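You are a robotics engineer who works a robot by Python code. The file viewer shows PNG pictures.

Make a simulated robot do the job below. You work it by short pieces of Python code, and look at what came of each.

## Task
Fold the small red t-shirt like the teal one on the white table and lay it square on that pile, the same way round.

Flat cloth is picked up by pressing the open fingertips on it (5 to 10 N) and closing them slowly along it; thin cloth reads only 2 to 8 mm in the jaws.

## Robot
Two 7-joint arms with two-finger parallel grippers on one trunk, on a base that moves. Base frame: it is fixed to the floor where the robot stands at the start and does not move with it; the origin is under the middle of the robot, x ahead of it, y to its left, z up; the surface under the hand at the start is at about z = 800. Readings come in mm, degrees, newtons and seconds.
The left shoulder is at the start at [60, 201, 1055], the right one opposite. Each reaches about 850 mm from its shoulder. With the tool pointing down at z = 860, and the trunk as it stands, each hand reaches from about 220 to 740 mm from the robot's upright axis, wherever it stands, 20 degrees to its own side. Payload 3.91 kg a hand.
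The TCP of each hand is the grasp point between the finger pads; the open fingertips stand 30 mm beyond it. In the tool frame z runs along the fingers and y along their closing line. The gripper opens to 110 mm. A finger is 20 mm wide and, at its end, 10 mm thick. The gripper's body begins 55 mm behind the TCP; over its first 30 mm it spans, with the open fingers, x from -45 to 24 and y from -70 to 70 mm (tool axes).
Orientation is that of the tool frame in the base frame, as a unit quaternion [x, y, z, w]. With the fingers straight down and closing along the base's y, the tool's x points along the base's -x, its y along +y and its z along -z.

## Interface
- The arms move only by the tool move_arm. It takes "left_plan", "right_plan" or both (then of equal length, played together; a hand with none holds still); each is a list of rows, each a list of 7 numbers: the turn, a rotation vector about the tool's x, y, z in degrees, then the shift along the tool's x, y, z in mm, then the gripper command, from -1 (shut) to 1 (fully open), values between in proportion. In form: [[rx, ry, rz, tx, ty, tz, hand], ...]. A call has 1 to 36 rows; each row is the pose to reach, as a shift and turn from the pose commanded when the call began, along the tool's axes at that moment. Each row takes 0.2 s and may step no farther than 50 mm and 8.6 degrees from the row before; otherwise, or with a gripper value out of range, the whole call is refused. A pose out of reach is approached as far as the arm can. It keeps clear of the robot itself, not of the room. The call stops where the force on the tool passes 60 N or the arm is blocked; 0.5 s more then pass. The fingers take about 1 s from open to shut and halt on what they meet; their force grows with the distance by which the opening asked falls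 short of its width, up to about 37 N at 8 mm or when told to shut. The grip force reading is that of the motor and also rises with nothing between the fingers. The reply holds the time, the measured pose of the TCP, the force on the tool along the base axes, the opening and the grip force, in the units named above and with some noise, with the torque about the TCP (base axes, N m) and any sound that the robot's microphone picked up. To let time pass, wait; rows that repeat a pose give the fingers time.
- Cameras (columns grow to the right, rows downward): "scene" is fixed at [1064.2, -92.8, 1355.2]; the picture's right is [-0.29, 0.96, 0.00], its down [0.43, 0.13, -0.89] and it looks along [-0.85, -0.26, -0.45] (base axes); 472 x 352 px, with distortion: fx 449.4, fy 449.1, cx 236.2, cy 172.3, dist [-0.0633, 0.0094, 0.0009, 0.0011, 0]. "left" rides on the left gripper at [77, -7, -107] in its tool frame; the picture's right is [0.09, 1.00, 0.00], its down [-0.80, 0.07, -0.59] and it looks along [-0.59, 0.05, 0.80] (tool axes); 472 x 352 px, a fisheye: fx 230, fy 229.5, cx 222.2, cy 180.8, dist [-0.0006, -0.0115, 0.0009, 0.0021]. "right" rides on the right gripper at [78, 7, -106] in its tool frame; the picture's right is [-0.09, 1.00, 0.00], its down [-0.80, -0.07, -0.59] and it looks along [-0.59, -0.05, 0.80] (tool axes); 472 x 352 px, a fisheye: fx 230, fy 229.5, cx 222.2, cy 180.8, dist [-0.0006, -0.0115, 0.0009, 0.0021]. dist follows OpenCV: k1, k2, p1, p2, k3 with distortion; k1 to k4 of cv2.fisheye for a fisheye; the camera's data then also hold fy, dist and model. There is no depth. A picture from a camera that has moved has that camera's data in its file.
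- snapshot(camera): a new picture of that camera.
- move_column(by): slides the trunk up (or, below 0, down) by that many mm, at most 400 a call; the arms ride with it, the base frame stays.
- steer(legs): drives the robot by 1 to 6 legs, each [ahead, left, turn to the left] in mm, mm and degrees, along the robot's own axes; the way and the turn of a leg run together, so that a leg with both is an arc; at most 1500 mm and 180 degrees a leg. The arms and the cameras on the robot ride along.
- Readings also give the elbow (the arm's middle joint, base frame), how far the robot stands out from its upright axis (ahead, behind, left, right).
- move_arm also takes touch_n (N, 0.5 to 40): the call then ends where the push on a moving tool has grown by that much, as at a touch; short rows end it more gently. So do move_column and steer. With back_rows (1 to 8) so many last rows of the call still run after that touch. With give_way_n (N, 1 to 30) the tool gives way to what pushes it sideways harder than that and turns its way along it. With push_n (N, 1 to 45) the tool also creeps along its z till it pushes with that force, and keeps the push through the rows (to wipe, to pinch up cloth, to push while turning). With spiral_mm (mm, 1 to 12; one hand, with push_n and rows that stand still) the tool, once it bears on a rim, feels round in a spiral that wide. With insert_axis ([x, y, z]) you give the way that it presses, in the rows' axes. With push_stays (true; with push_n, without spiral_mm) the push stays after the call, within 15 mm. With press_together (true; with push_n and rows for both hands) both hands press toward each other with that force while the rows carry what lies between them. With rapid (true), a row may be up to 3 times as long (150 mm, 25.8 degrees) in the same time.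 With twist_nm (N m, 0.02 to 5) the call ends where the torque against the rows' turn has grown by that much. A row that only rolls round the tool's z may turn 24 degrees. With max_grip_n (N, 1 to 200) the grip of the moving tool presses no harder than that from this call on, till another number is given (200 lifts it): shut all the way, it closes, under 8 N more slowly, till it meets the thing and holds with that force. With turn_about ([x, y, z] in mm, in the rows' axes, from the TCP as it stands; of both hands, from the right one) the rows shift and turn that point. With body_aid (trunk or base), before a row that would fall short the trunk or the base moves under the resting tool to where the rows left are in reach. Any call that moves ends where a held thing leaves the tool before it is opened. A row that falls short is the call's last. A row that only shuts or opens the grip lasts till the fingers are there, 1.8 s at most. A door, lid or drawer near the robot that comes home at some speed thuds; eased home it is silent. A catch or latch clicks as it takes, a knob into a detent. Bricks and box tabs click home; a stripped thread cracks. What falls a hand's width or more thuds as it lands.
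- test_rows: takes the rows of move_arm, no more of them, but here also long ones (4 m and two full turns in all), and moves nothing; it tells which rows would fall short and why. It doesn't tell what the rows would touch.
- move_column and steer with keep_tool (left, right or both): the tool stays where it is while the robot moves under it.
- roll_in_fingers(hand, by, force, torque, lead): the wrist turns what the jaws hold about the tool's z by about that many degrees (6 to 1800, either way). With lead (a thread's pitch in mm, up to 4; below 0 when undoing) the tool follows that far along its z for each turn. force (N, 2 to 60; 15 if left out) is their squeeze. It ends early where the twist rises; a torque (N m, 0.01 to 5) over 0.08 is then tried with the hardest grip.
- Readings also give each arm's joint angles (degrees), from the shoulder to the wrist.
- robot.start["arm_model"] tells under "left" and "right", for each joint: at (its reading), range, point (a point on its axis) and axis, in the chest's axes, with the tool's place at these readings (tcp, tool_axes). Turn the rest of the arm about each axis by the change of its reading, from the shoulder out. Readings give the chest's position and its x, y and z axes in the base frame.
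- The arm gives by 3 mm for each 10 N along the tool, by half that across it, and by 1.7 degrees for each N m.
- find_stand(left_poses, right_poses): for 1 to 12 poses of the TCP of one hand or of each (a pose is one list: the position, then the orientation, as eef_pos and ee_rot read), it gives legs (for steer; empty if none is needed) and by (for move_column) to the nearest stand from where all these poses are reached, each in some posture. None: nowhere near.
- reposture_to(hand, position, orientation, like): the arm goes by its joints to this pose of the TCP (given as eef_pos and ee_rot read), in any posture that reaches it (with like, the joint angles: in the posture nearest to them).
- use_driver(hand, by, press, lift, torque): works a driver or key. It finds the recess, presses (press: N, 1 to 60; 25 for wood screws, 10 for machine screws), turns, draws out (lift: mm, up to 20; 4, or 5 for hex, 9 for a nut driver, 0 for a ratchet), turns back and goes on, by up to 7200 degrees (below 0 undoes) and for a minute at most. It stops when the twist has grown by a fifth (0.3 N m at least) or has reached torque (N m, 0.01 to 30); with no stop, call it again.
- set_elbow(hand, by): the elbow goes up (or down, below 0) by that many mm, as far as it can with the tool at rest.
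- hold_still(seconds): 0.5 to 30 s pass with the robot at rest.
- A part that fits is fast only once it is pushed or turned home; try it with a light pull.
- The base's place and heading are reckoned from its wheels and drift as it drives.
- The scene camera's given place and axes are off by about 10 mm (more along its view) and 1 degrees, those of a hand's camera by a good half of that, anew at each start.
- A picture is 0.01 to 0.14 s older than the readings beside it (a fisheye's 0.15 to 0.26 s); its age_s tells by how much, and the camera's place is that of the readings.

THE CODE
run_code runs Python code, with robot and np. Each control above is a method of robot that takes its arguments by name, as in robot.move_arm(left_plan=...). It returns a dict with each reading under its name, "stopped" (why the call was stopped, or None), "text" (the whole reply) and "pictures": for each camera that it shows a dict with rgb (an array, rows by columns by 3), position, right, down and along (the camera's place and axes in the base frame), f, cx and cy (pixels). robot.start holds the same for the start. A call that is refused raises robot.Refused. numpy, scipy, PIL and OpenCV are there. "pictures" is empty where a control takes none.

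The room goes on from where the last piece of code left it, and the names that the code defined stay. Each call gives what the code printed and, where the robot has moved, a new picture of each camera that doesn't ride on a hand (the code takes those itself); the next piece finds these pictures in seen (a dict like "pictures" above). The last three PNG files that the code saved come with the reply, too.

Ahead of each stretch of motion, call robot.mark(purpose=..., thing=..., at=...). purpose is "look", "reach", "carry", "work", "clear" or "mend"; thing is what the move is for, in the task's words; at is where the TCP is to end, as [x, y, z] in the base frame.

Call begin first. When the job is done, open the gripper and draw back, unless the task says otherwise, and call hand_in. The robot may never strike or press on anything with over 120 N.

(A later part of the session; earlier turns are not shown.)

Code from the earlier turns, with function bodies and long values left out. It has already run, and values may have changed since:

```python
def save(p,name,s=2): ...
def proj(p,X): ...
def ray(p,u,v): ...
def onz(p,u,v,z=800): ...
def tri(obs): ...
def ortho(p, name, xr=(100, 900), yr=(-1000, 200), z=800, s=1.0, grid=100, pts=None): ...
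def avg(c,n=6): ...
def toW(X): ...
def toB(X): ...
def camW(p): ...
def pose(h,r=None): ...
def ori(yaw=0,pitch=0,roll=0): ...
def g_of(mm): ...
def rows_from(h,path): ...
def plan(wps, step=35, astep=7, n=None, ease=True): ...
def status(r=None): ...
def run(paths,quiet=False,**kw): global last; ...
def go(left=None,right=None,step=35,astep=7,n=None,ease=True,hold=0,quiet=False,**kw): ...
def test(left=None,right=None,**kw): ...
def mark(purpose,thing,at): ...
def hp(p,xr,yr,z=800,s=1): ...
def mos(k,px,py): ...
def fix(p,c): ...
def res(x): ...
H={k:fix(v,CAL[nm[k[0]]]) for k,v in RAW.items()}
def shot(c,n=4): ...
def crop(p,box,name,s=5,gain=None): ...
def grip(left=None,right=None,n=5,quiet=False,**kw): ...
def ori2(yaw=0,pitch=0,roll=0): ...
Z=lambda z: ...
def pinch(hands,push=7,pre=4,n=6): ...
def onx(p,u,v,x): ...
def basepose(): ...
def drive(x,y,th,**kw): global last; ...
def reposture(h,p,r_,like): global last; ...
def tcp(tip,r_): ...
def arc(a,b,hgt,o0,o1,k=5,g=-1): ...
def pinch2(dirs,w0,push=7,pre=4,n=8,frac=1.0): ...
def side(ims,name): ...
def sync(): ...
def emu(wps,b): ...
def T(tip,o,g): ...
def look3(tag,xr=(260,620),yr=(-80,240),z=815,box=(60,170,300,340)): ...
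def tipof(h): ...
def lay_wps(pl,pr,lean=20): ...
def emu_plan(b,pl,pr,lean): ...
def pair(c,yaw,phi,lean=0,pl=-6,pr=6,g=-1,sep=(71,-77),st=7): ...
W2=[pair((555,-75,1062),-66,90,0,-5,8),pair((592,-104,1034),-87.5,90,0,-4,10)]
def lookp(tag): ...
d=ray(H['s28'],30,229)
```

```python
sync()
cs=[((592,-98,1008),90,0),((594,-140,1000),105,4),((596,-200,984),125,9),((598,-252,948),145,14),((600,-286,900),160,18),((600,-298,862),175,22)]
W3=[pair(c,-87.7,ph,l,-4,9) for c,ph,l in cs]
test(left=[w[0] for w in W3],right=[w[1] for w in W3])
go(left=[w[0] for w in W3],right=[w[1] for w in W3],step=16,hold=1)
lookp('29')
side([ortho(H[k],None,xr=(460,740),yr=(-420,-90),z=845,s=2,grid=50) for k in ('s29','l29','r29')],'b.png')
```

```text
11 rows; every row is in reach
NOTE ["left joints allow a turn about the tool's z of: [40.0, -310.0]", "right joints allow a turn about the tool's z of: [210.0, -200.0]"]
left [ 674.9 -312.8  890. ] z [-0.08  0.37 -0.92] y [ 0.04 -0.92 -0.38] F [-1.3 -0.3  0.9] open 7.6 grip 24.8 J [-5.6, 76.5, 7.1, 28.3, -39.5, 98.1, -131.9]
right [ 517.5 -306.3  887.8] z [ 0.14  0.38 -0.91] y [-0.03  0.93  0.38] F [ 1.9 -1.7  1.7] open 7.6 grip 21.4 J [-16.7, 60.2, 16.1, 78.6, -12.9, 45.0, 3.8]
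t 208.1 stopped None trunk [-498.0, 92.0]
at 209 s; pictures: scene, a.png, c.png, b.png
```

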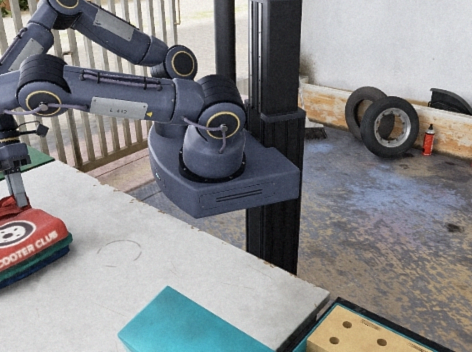

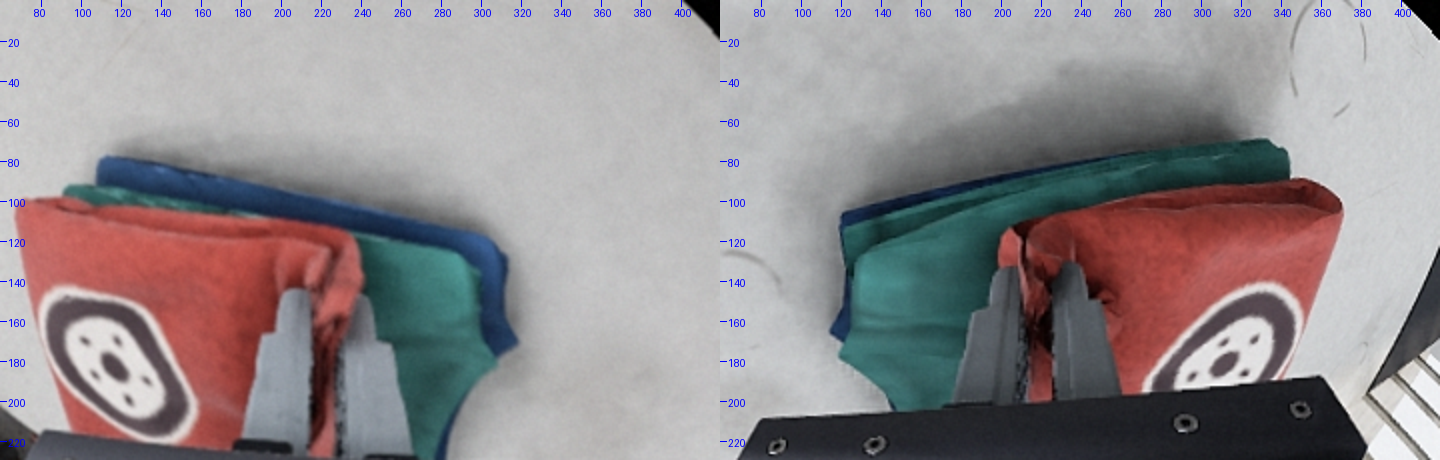

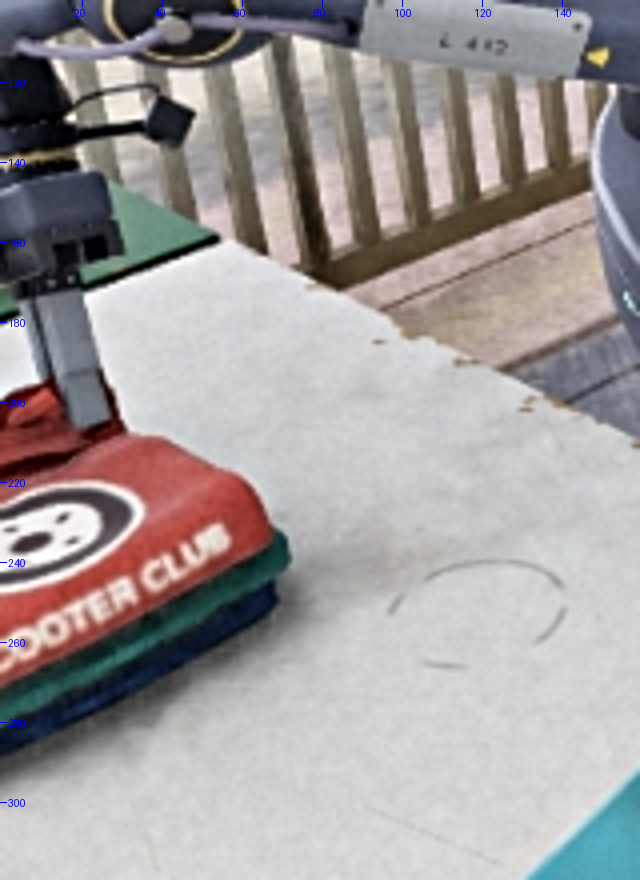

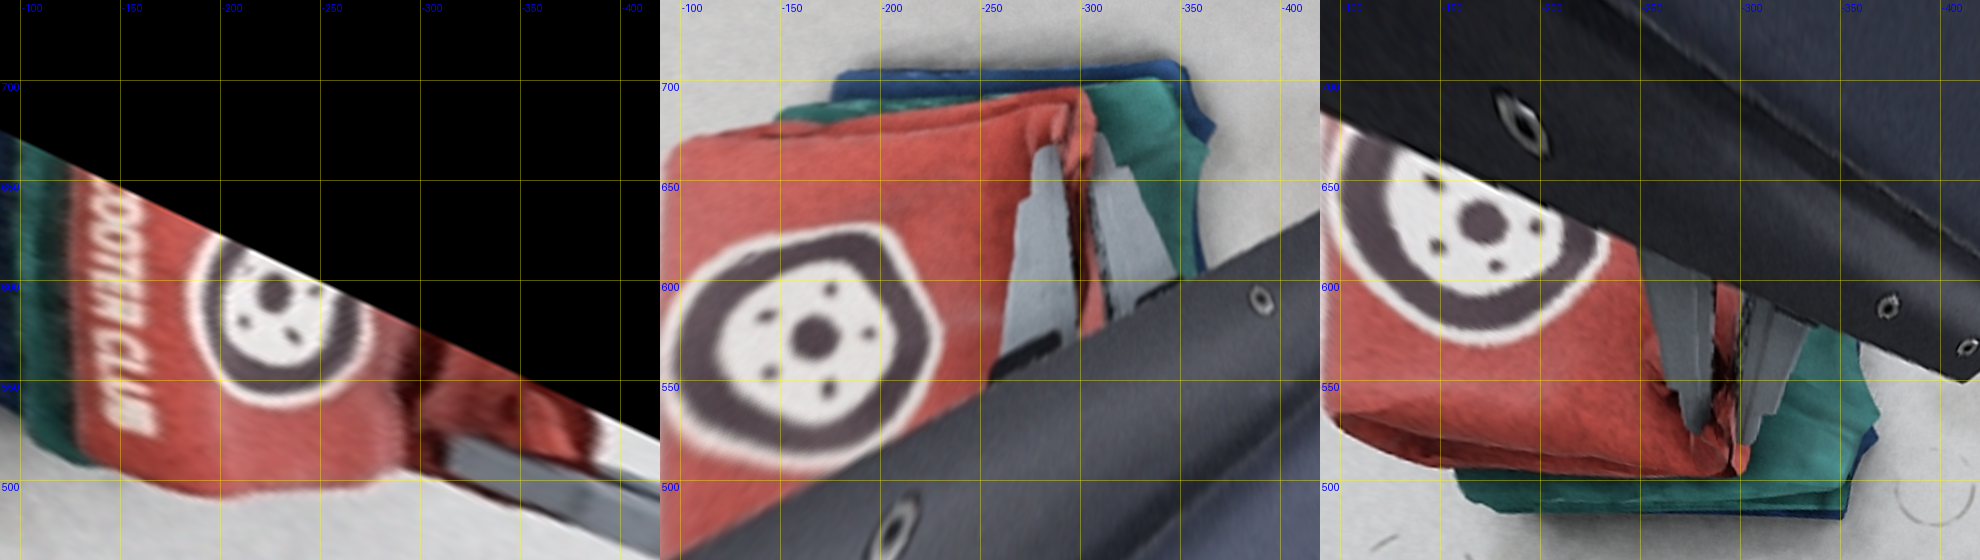

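```python
side([crop(H['l29'],(60,70,330,230),None,3,1.3),crop(H['r29'],(110,60,380,220),None,3,1.3)],'a.png')
print('print centre',tri([(H['l29'],117,183),(H['r29'],312,181),(H['s29'],7,236)]))
print('near fold corner top',tri([(H['r29'],369,102),(H['s29'],60,219)]))
```

```text
print centre (array([ 602.38405256, -194.10018397,  864.23031235]), [2.8, 2.3, 3.2])
near fold corner top (array([ 509.38807665, -151.74674067,  872.59425447]), [2.6, 2.6])
at 209 s; pictures: a.png
```

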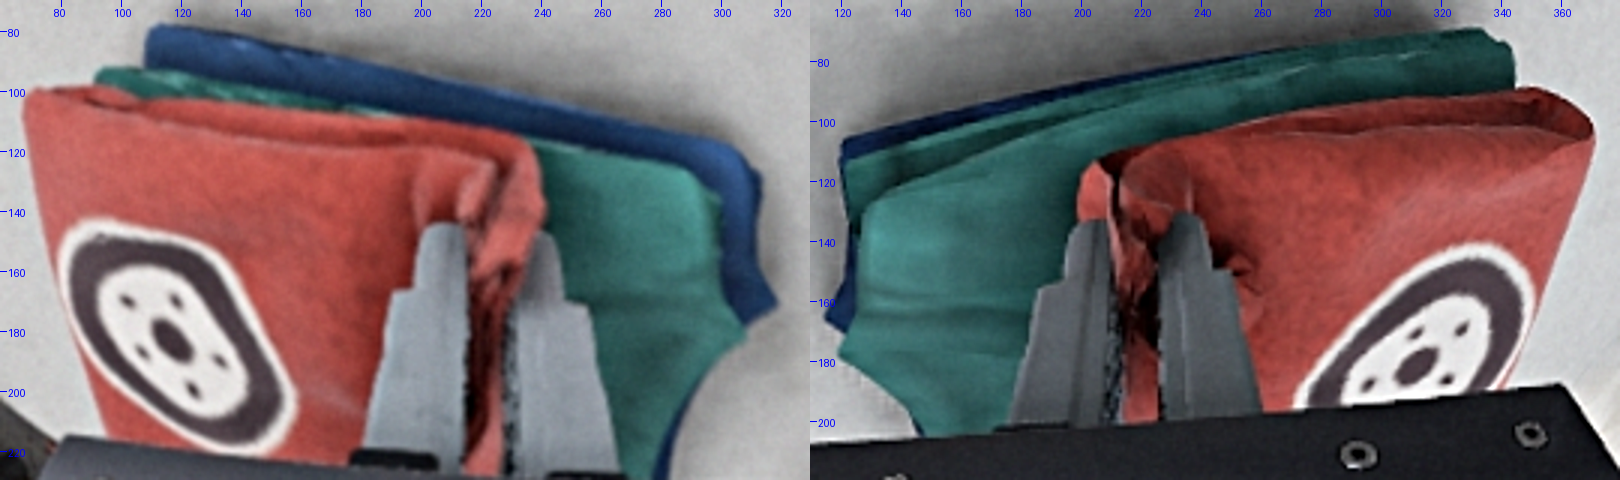

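```python
sync()
W4=[pair((599,-308,851),-87.7,180,25,-2,9,sep=(70,-76))]
g=g_of(30)
W5=[pair((600,-330,855),-87.7,180,22,0,9,g,sep=(70,-76)),pair((601,-368,862),-87.7,180,14,3,9,g,sep=(70,-76)),pair((595,-385,900),-87.7,180,6,5,9,g,sep=(70,-80)),pair((580,-340,965),-87.7,180,0,5,9,g,sep=(75,-90))]
test(left=[w[0] for w in W4+W5],right=[w[1] for w in W4+W5])
```

```text
7 rows; every row is in reach
at 213 s; pictures: scene
```

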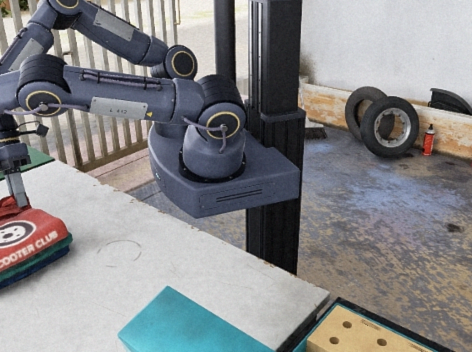

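```python
go(left=[w[0] for w in W4],right=[w[1] for w in W4],n=3)
mark('clear','folded red t-shirt',W5[-1][1][0])
go(left=[(None,None,g)],right=[(None,None,g)],n=1,quiet=True)
go(left=[w[0] for w in W5],right=[w[1] for w in W5],step=14)
lookp('30')
side([ortho(H[k],None,xr=(460,740),yr=(-420,-90),z=852,s=2,grid=50) for k in ('s30','l30','r30')],'b.png')
```

```text
NOTE ["left joints allow a turn about the tool's z of: [40.0, -310.0]", "right joints allow a turn about the tool's z of: [210.0, -200.0]"]
left [ 671.1 -323.9  881.3] z [-0.05  0.42 -0.91] y [ 0.04 -0.91 -0.42] F [-0.2  1.2  5.8] open 8.0 grip 25.7 J [-7.7, 80.3, 5.6, 24.2, -41.2, 99.7, -131.9]
right [ 518.1 -316.5  879.3] z [ 0.14  0.43 -0.89] y [-0.03  0.9   0.43] F [ 1.7 -0.6  6.8] open 8.0 grip 22.5 J [-12.6, 61.7, 18.2, 77.8, -11.4, 45.2, 0.1]
t 217.4 stopped None trunk [-498.0, 92.0]
NOTE ["left joints allow a turn about the tool's z of: [40.0, -310.0]", "right joints allow a turn about the tool's z of: [210.0, -200.0]"]
NOTE ["left joints allow a turn about the tool's z of: [50.0, -320.0]", "right joints allow a turn about the tool's z of: [210.0, -210.0]"]
left [ 652.9 -343.5  995. ] z [ 0.08  0.   -1.  ] y [ 0.04 -1.   -0.  ] F [-0.2 -0.1  0.1] open 29.6 grip 0.0 J [-5.5, 52.8, 13.1, 54.6, -34.3, 77.3, -125.0]
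right [ 485.3 -336.3  993.3] z [ 0.15  0.02 -0.99] y [-0.04  1.    0.01] F [ 0.1 -0.4  0.3] open 29.6 grip 0.0 J [-32.2, 45.0, 5.2, 82.6, -23.8, 57.5, 15.4]
t 223.4 stopped None trunk [-498.0, 92.0]
at 223 s; pictures: scene, a.png, c.png, b.png
```

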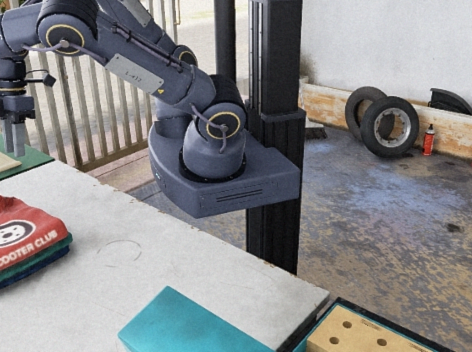

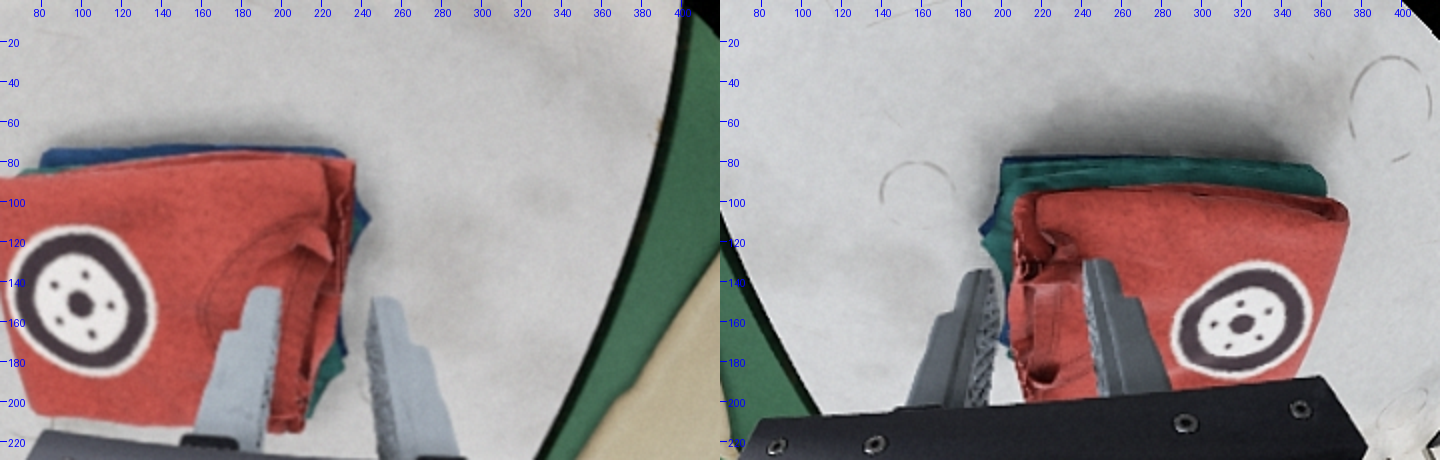

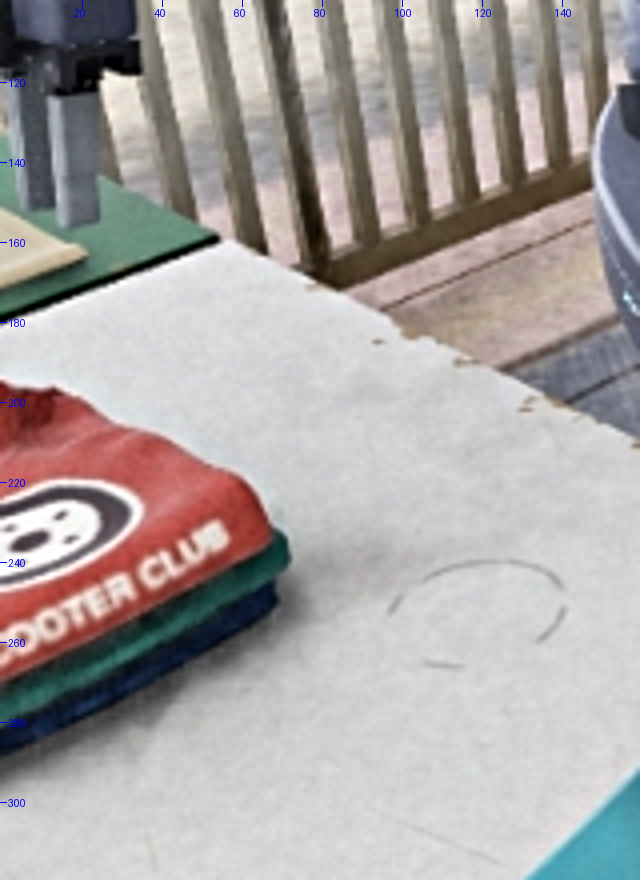

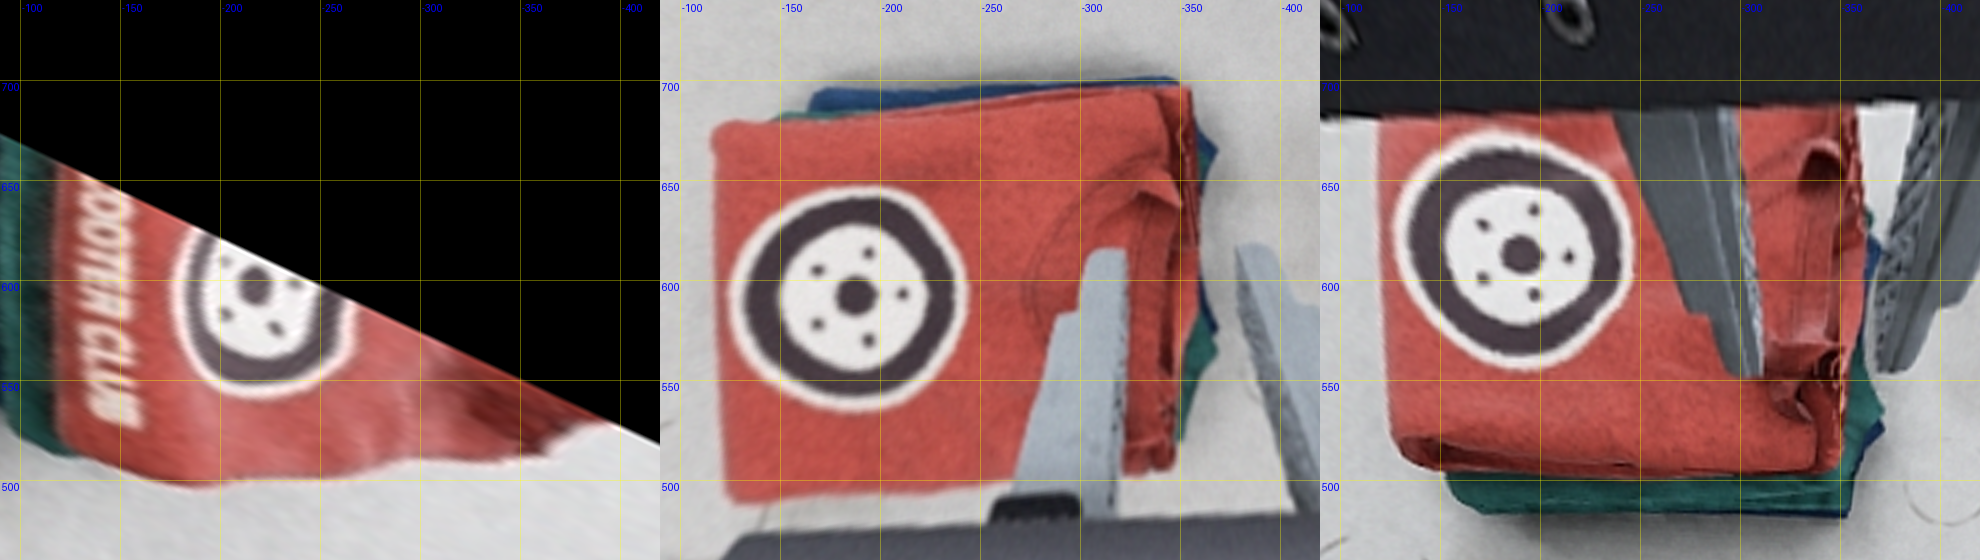

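```python
side([crop(H['l30'],(150,65,260,225),None,6,1.6),crop(H['r30'],(175,75,285,210),None,6,1.6)],'a.png')
l30,r30=H['l30'],H['r30']
print('print',tri([(l30,99.5,151),(r30,320.5,161.5),(H['s30'],7,236)]))
```

```text
print (array([ 602.4186574 , -196.49938664,  863.57718864]), [3.2, 1.3, 2.7])
at 223 s; pictures: a.png
```

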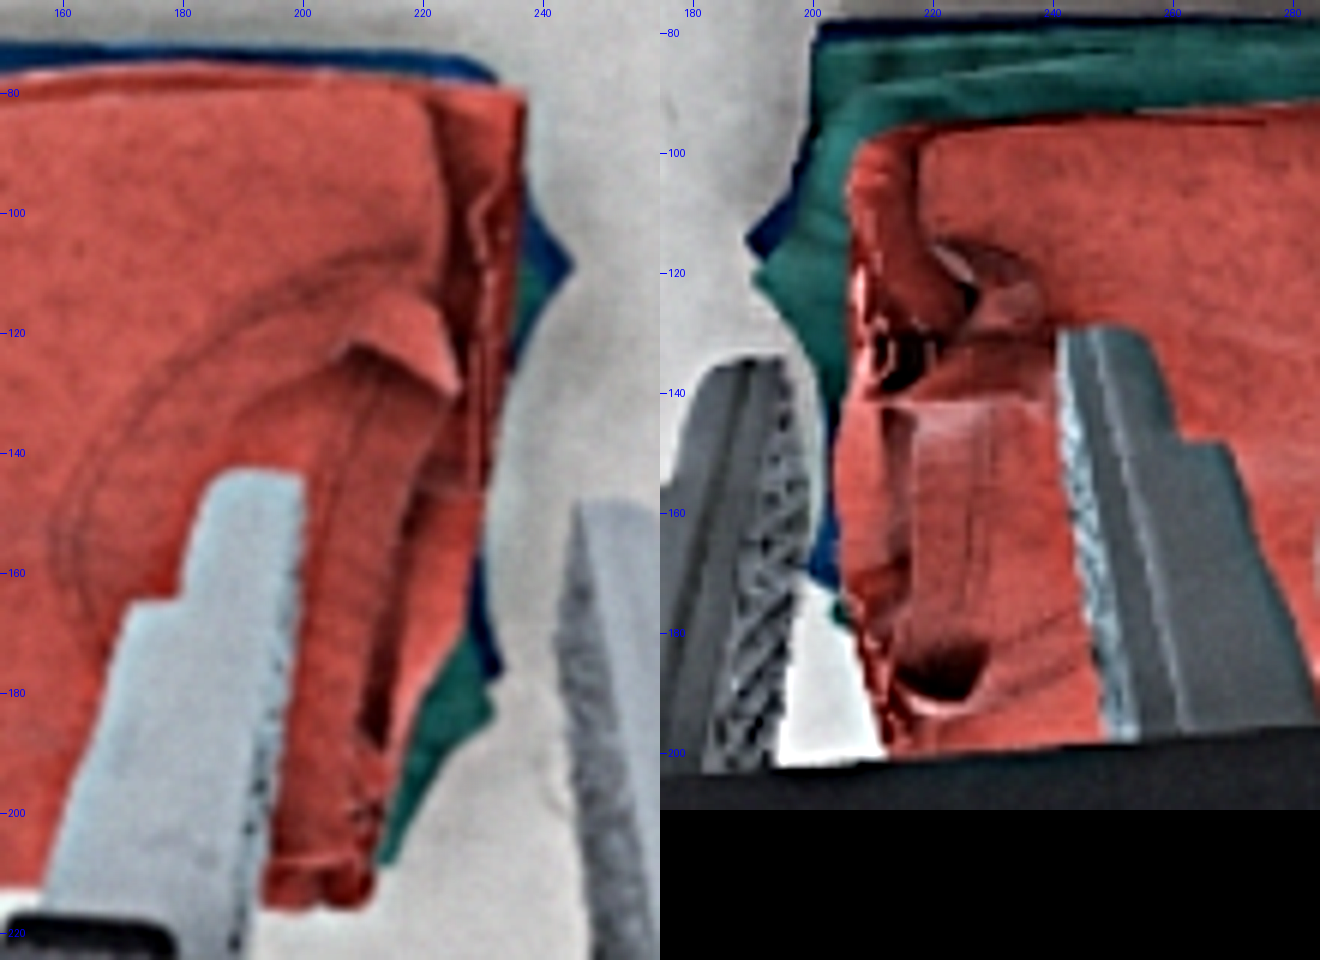

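```python
sync()
print('far neck tip',tri([(l30,226,129),(r30,213,184)]),'band',tri([(l30,205,124),(r30,229,183)]))
mark('reach','red t-shirt collar',[545,-275,935])
Lw=[([660,-230,1010],ori2(-178,4,0),g_of(60)),([640,-90,1030],ori2(-178,4,-15),1)]
Rw=[([500,-315,980],ori2(0,6,0),g_of(30)),([540,-275,935],ori2(0,0,0),g_of(30))]
test(left=Lw,right=Rw)
go(left=Lw,right=Rw)
H['l31']=shot('left',4);H['r31']=shot('right',4)
crop(H['r31'],(90,40,400,210),'a.png',4,1.5); crop(H['l31'],(150,30,400,230),'b.png',4,1.5)
side([ortho(H[k],None,xr=(460,740),yr=(-420,-90),z=856,s=2.6,grid=25) for k in ('l31','r31')],'c.png')
```

```text
far neck tip (array([ 640.15060209, -351.5278238 ,  858.11321   ]), [1.3, 1.3]) band (array([ 642.56651094, -327.54553144,  855.91365241]), [1.6, 1.6])
9 rows; every row is in reach
NOTE ["left joints allow a turn about the tool's z of: [20.0, -360.0]", "right joints allow a turn about the tool's z of: [180.0, -200.0]"]
left [ 640.5  -89.9 1028.9] z [ 0.07 -0.26 -0.96] y [ 0.01 -0.96  0.26] F [-0.2 -0.1  0. ] open 109.8 grip 0.2 J [32.2, 19.5, 19.5, 88.2, -14.0, 60.7, -159.0]
right [ 540.1 -275.5  934.3] z [ 0.   -0.01 -1.  ] y [ 0.    1.   -0.01] F [ 0.1 -0.8  0.5] open 29.6 grip 0.0 J [-36.9, 65.5, 4.8, 59.4, -21.4, 69.6, 18.6]
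t 225.6 stopped None trunk [-498.0, 92.0]
at 226 s; pictures: scene, a.png, b.png, c.png
```

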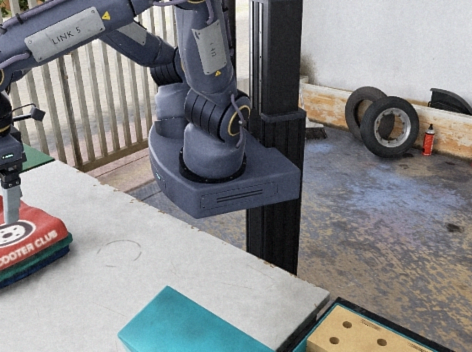

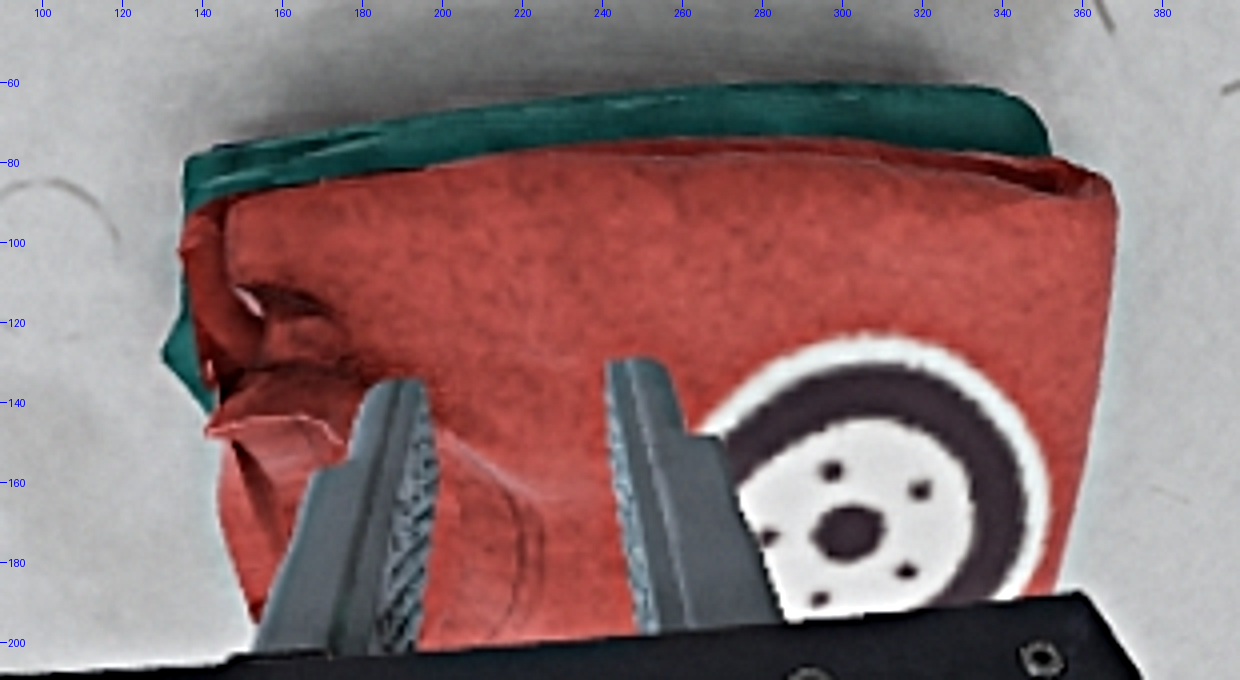

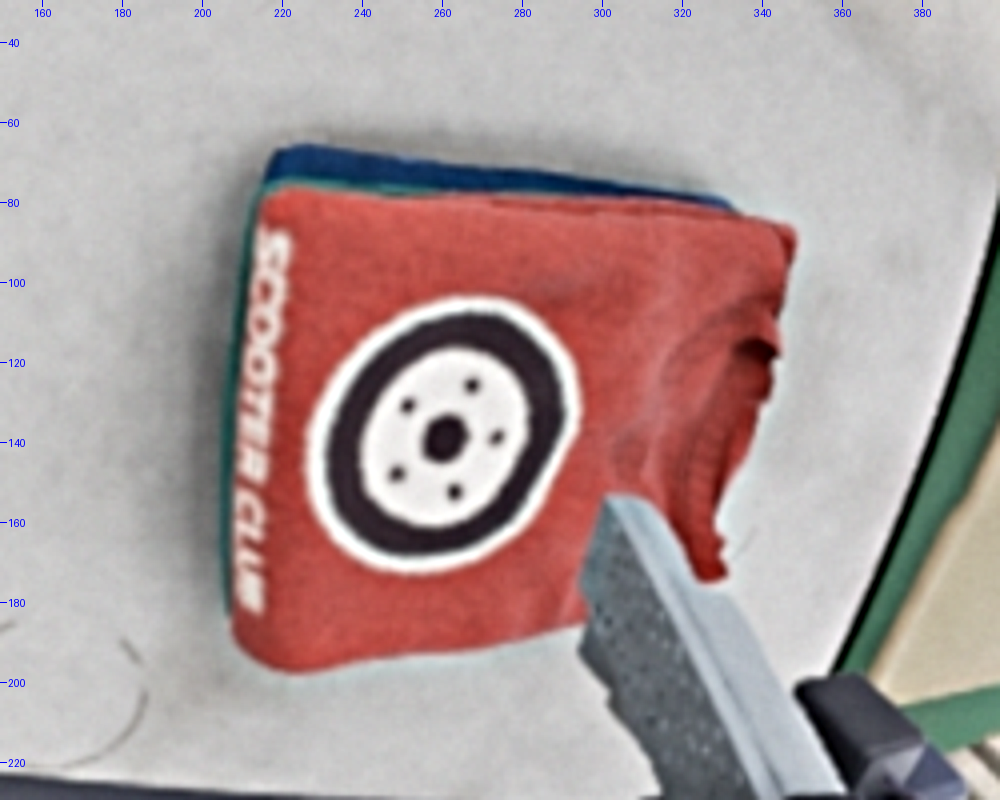

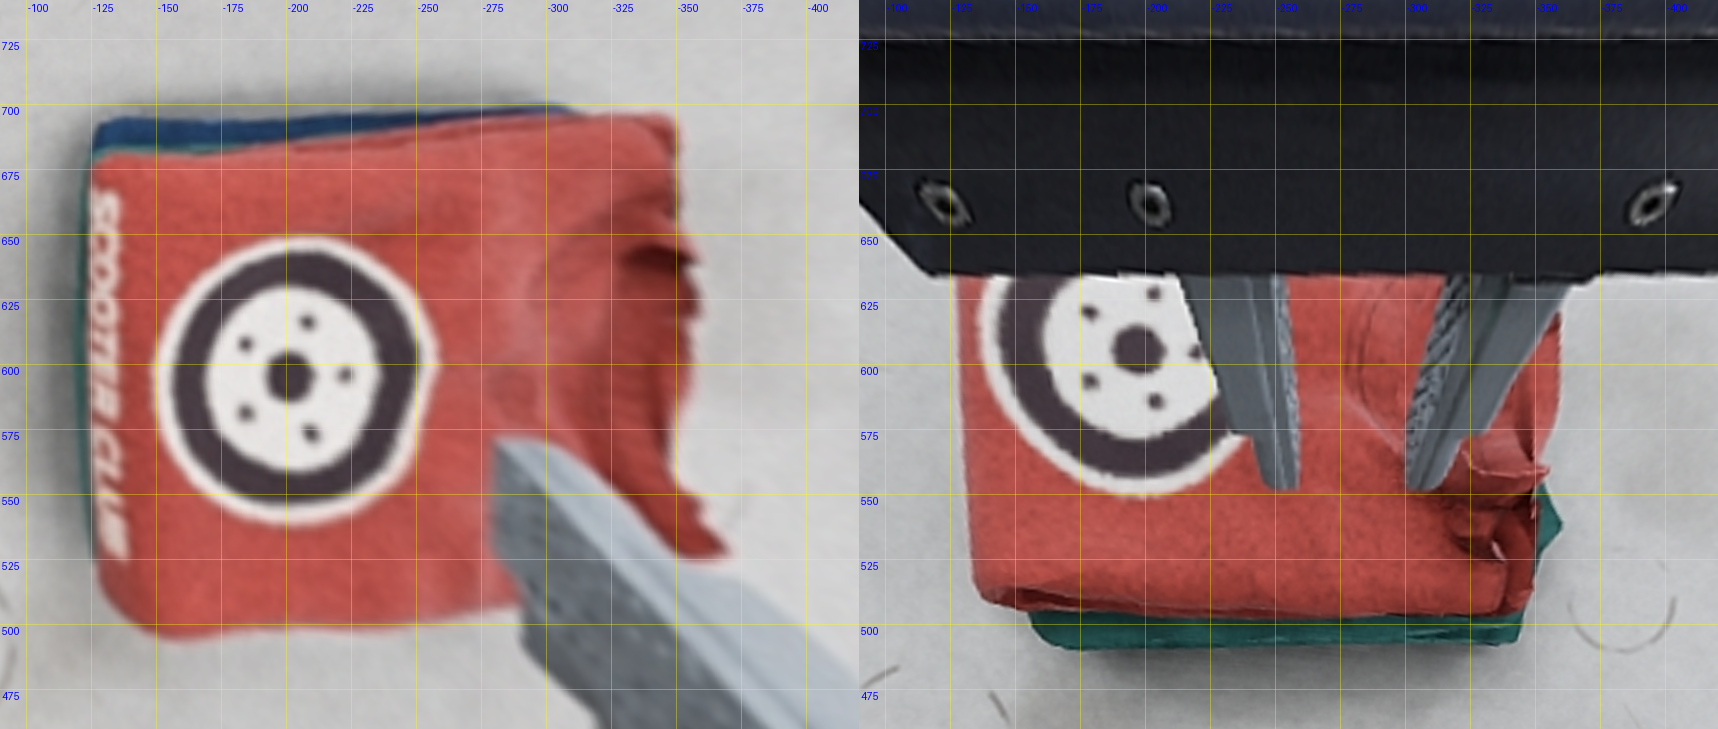

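```python
r31,l31=H['r31'],H['l31']
print('near neck tip',tri([(r31,141.5,147.5),(l31,330.5,173),(r30,208,142)]))
print('band',tri([(r31,166,144),(r30,231,142)]))
print('bump',tri([(r31,155,117),(r30,226,121)]))
print('shoulder corner',tri([(r31,147,90),(r30,219,98)]))
print('hem corner',tri([(r31,135,102),(r30,206,104)]))
print('teal neck',tri([(r31,130.5,128),(r30,190.5,121)]))
for a,b in [((297.5,157),(248,147.5)),((319.5,162),(248.7,147.7)),((316,182),(251,130.5)),((294.5,189),(267.5,125.5))]: print(tri([(r31,*a),(l31,*b)]))
```

```text
near neck tip (array([ 546.10883019, -346.08522853,  878.41436265]), [2.7, 4.6, 5.4])
band (array([ 551.0770665 , -324.18941843,  874.95706001]), [1.9, 1.9])
bump (array([ 526.39035029, -329.04702459,  869.90610747]), [0.9, 0.9])
shoulder corner (array([ 505.12239755, -335.4148102 ,  855.02666112]), [0.3, 0.3])
hem corner (array([ 514.95303933, -351.09483471,  849.20187527]), [0.2, 0.2])
teal neck (array([ 550.06974296, -375.30483373,  824.67860023]), [0.7, 0.7])
(array([ 583.79566133, -194.38927629,  848.75600428]), [9.3, 9.3])
(array([ 586.50097633, -181.66591362,  864.03989599]), [1.6, 1.6])
(array([ 612.11892262, -181.30431633,  863.28203491]), [1.6, 1.6])
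(array([ 619.72091572, -204.98285531,  862.90783496]), [1.1, 1.1])
at 226 s; pictures: none, as the robot has not moved
```

```python
sync()
o=ori2(0,0,0);g=g_of(13)
mark('work','red t-shirt: smooth the collar',[542,-365,884])
go(right=[T([541,-285,872],o,g),T([541,-303,860],o,g),T([542,-335,855],o,g),T([543,-362,854],o,g),T([543,-378,875],o,g),T([535,-330,935],o,g_of(60)),T([520,-262,960],o,1)],step=13)
H['l32']=shot('left',4);H['r32']=shot('right',4);H['s32']=shot('scene',3)
crop(H['r32'],(90,40,400,210),'a.png',4,1.5); crop(H['l32'],(150,30,400,230),'b.png',4,1.5)
side([ortho(H[k],None,xr=(460,740),yr=(-420,-90),z=856,s=2.6,grid=25) for k in ('l32','r32')],'c.png')
```

```text
NOTE ["right joints allow a turn about the tool's z of: [180.0, -210.0]"]
left [ 640.6  -89.9 1028.7] z [ 0.07 -0.26 -0.96] y [ 0.01 -0.97  0.26] F [-0.1  0.1 -0.1] open 109.8 grip 0.0 J [32.1, 19.6, 19.4, 88.0, -14.1, 60.8, -158.9]
right [ 519.2 -262.6  990.6] z [-0. -0. -1.] y [ 0.  1. -0.] F [ 0.4 -0.4  0.4] open 109.8 grip 0.1 J [-39.8, 59.1, 5.1, 61.7, -19.8, 74.4, 20.1]
t 231.5 stopped None trunk [-498.0, 92.0]
at 232 s; pictures: scene, a.png, b.png, c.png
```

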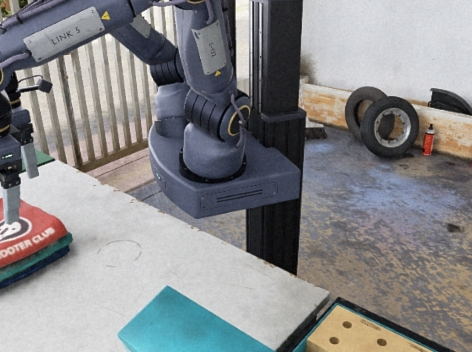

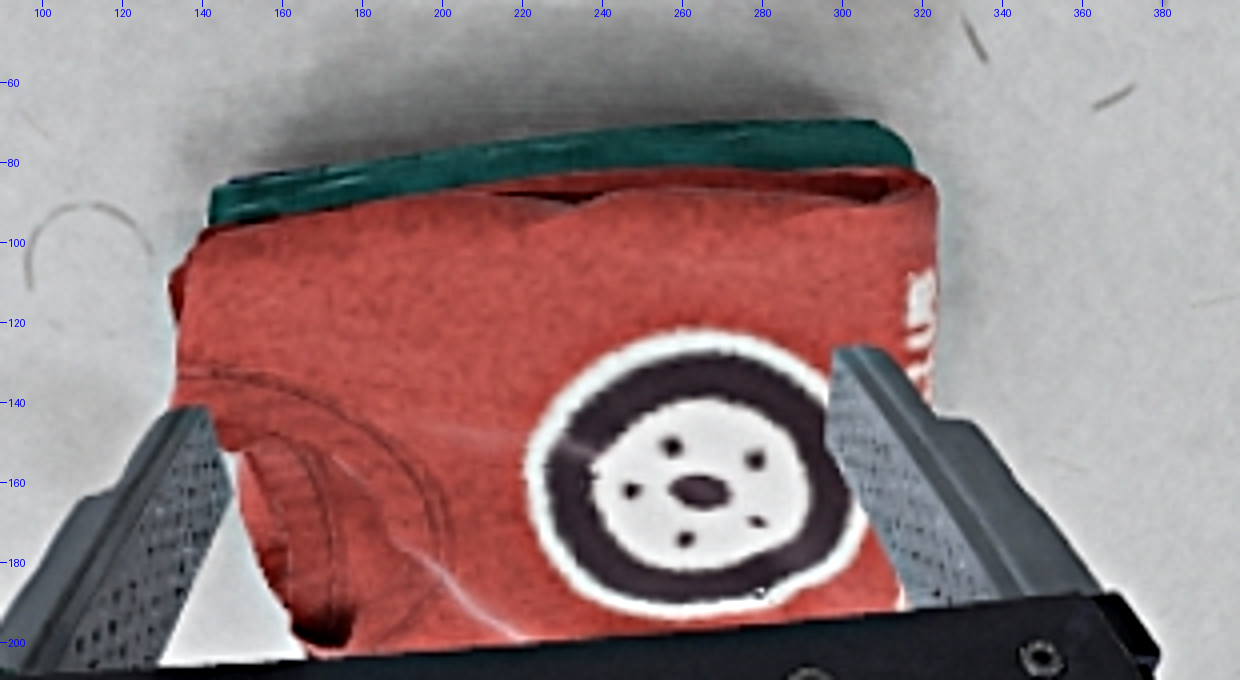

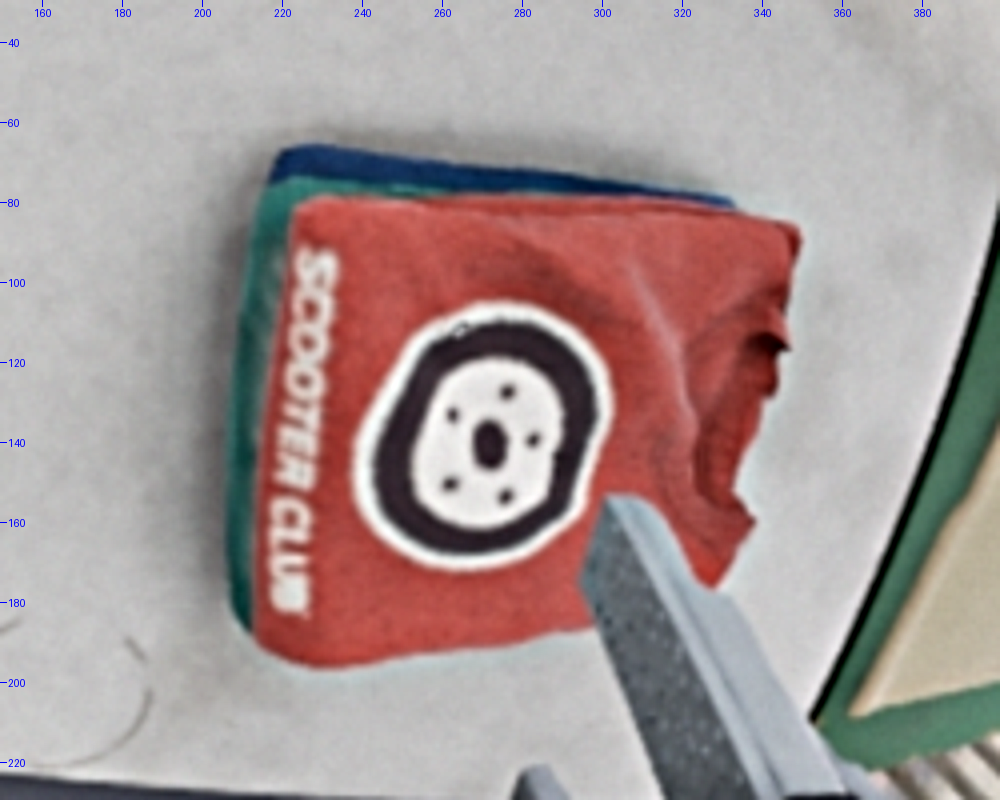

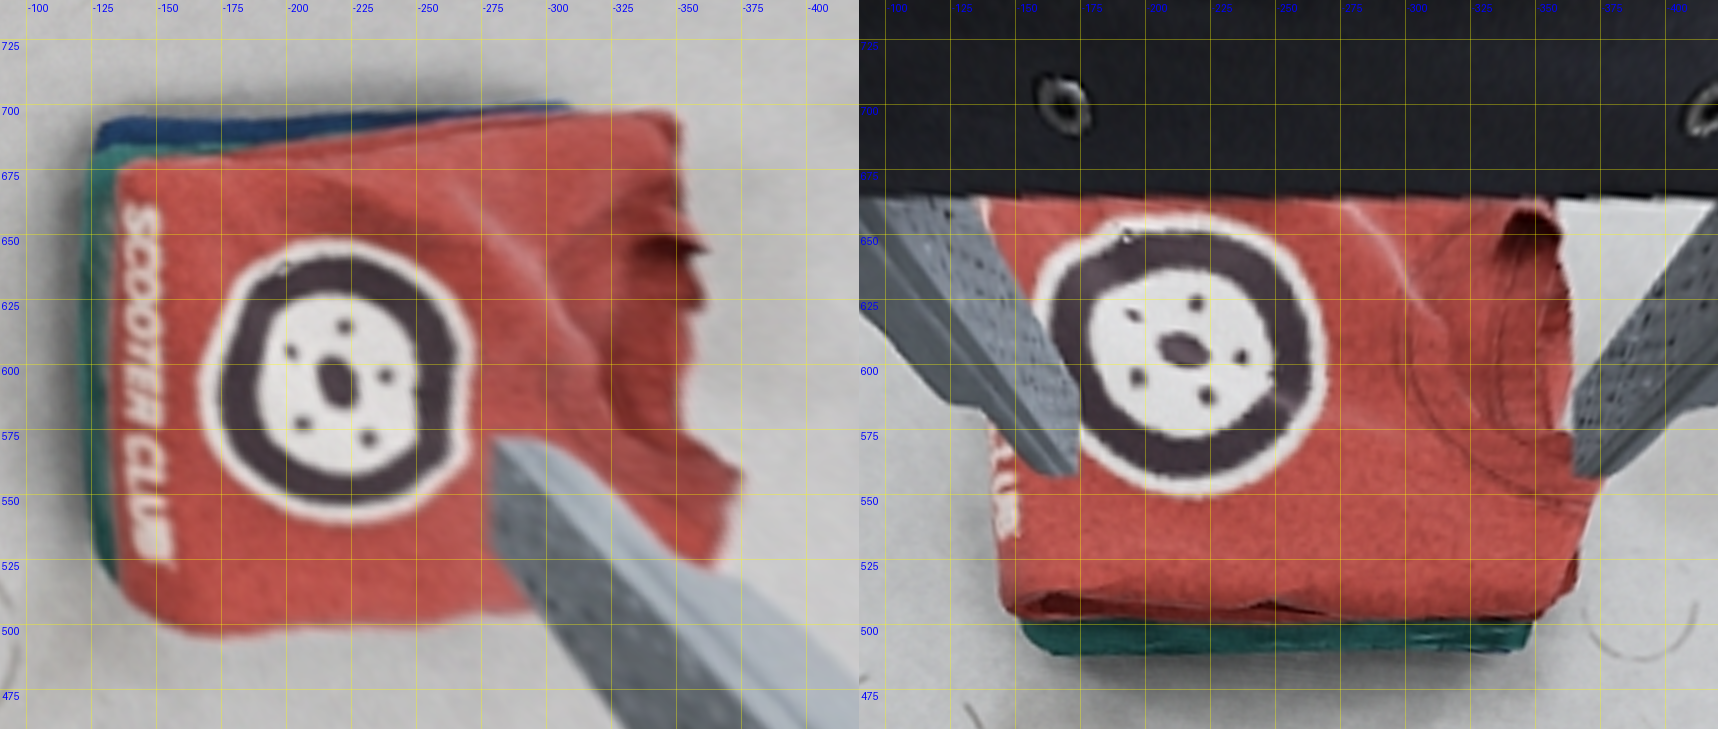

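```python
sync()
o=ori2(-178,3,0);g=g_of(13)
Lw=[T([652,-230,930],o,g_of(40)),T([656,-272,872],o,g),T([657,-295,857],o,g),T([658,-325,851],o,g),T([659,-352,851],o,g),T([658,-366,875],o,g),T([652,-335,935],o,g_of(60)),T([640,-250,990],o,1)]
Rw=[([430,-330,1030],ori2(-5,0),1),([385,-400,1060],ori2(-15,0),1)]+[([380,-410,1062],ori2(-15,0),1)]*6
test(left=Lw,right=Rw)
mark('work','red t-shirt: smooth the collar',[658,-352,881])
go(left=Lw,right=Rw,step=16)
H['l33']=shot('left',4);H['r33']=shot('right',4);H['s33']=shot('scene',3)
side([crop(H['l33'],(100,30,340,210),None,4,1.5),crop(H['r33'],(220,80,420,220),None,4,1.5)],'a.png'); crop(H['s33'],(0,170,110,310),'b.png',6,1.3)
side([ortho(H[k],None,xr=(460,740),yr=(-420,-90),z=856,s=2.6,grid=25) for k in ('l33','r33')],'c.png')
```

```text
17 rows; every row is in reach
NOTE ["left joints allow a turn about the tool's z of: [50.0, -350.0]", "right joints allow a turn about the tool's z of: [220.0, -230.0]"]
left [ 638.2 -250.  1020.6] z [ 0.05 -0.   -1.  ] y [ 0.04 -1.    0.  ] F [-0.1 -0.1  0. ] open 109.8 grip 0.0 J [2.6, 38.2, 13.8, 71.4, -31.6, 74.1, -129.5]
right [ 380.6 -410.5 1061.2] z [ 0.  0. -1.] y [0.25 0.97 0.  ] F [ 0.3 -0.7  0.3] open 109.8 grip 0.1 J [-28.6, 27.1, 1.9, 92.1, -18.9, 71.9, 21.8]
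t 239.4 stopped None trunk [-498.0, 92.0]
at 239 s; pictures: scene, a.png, b.png, c.png
```

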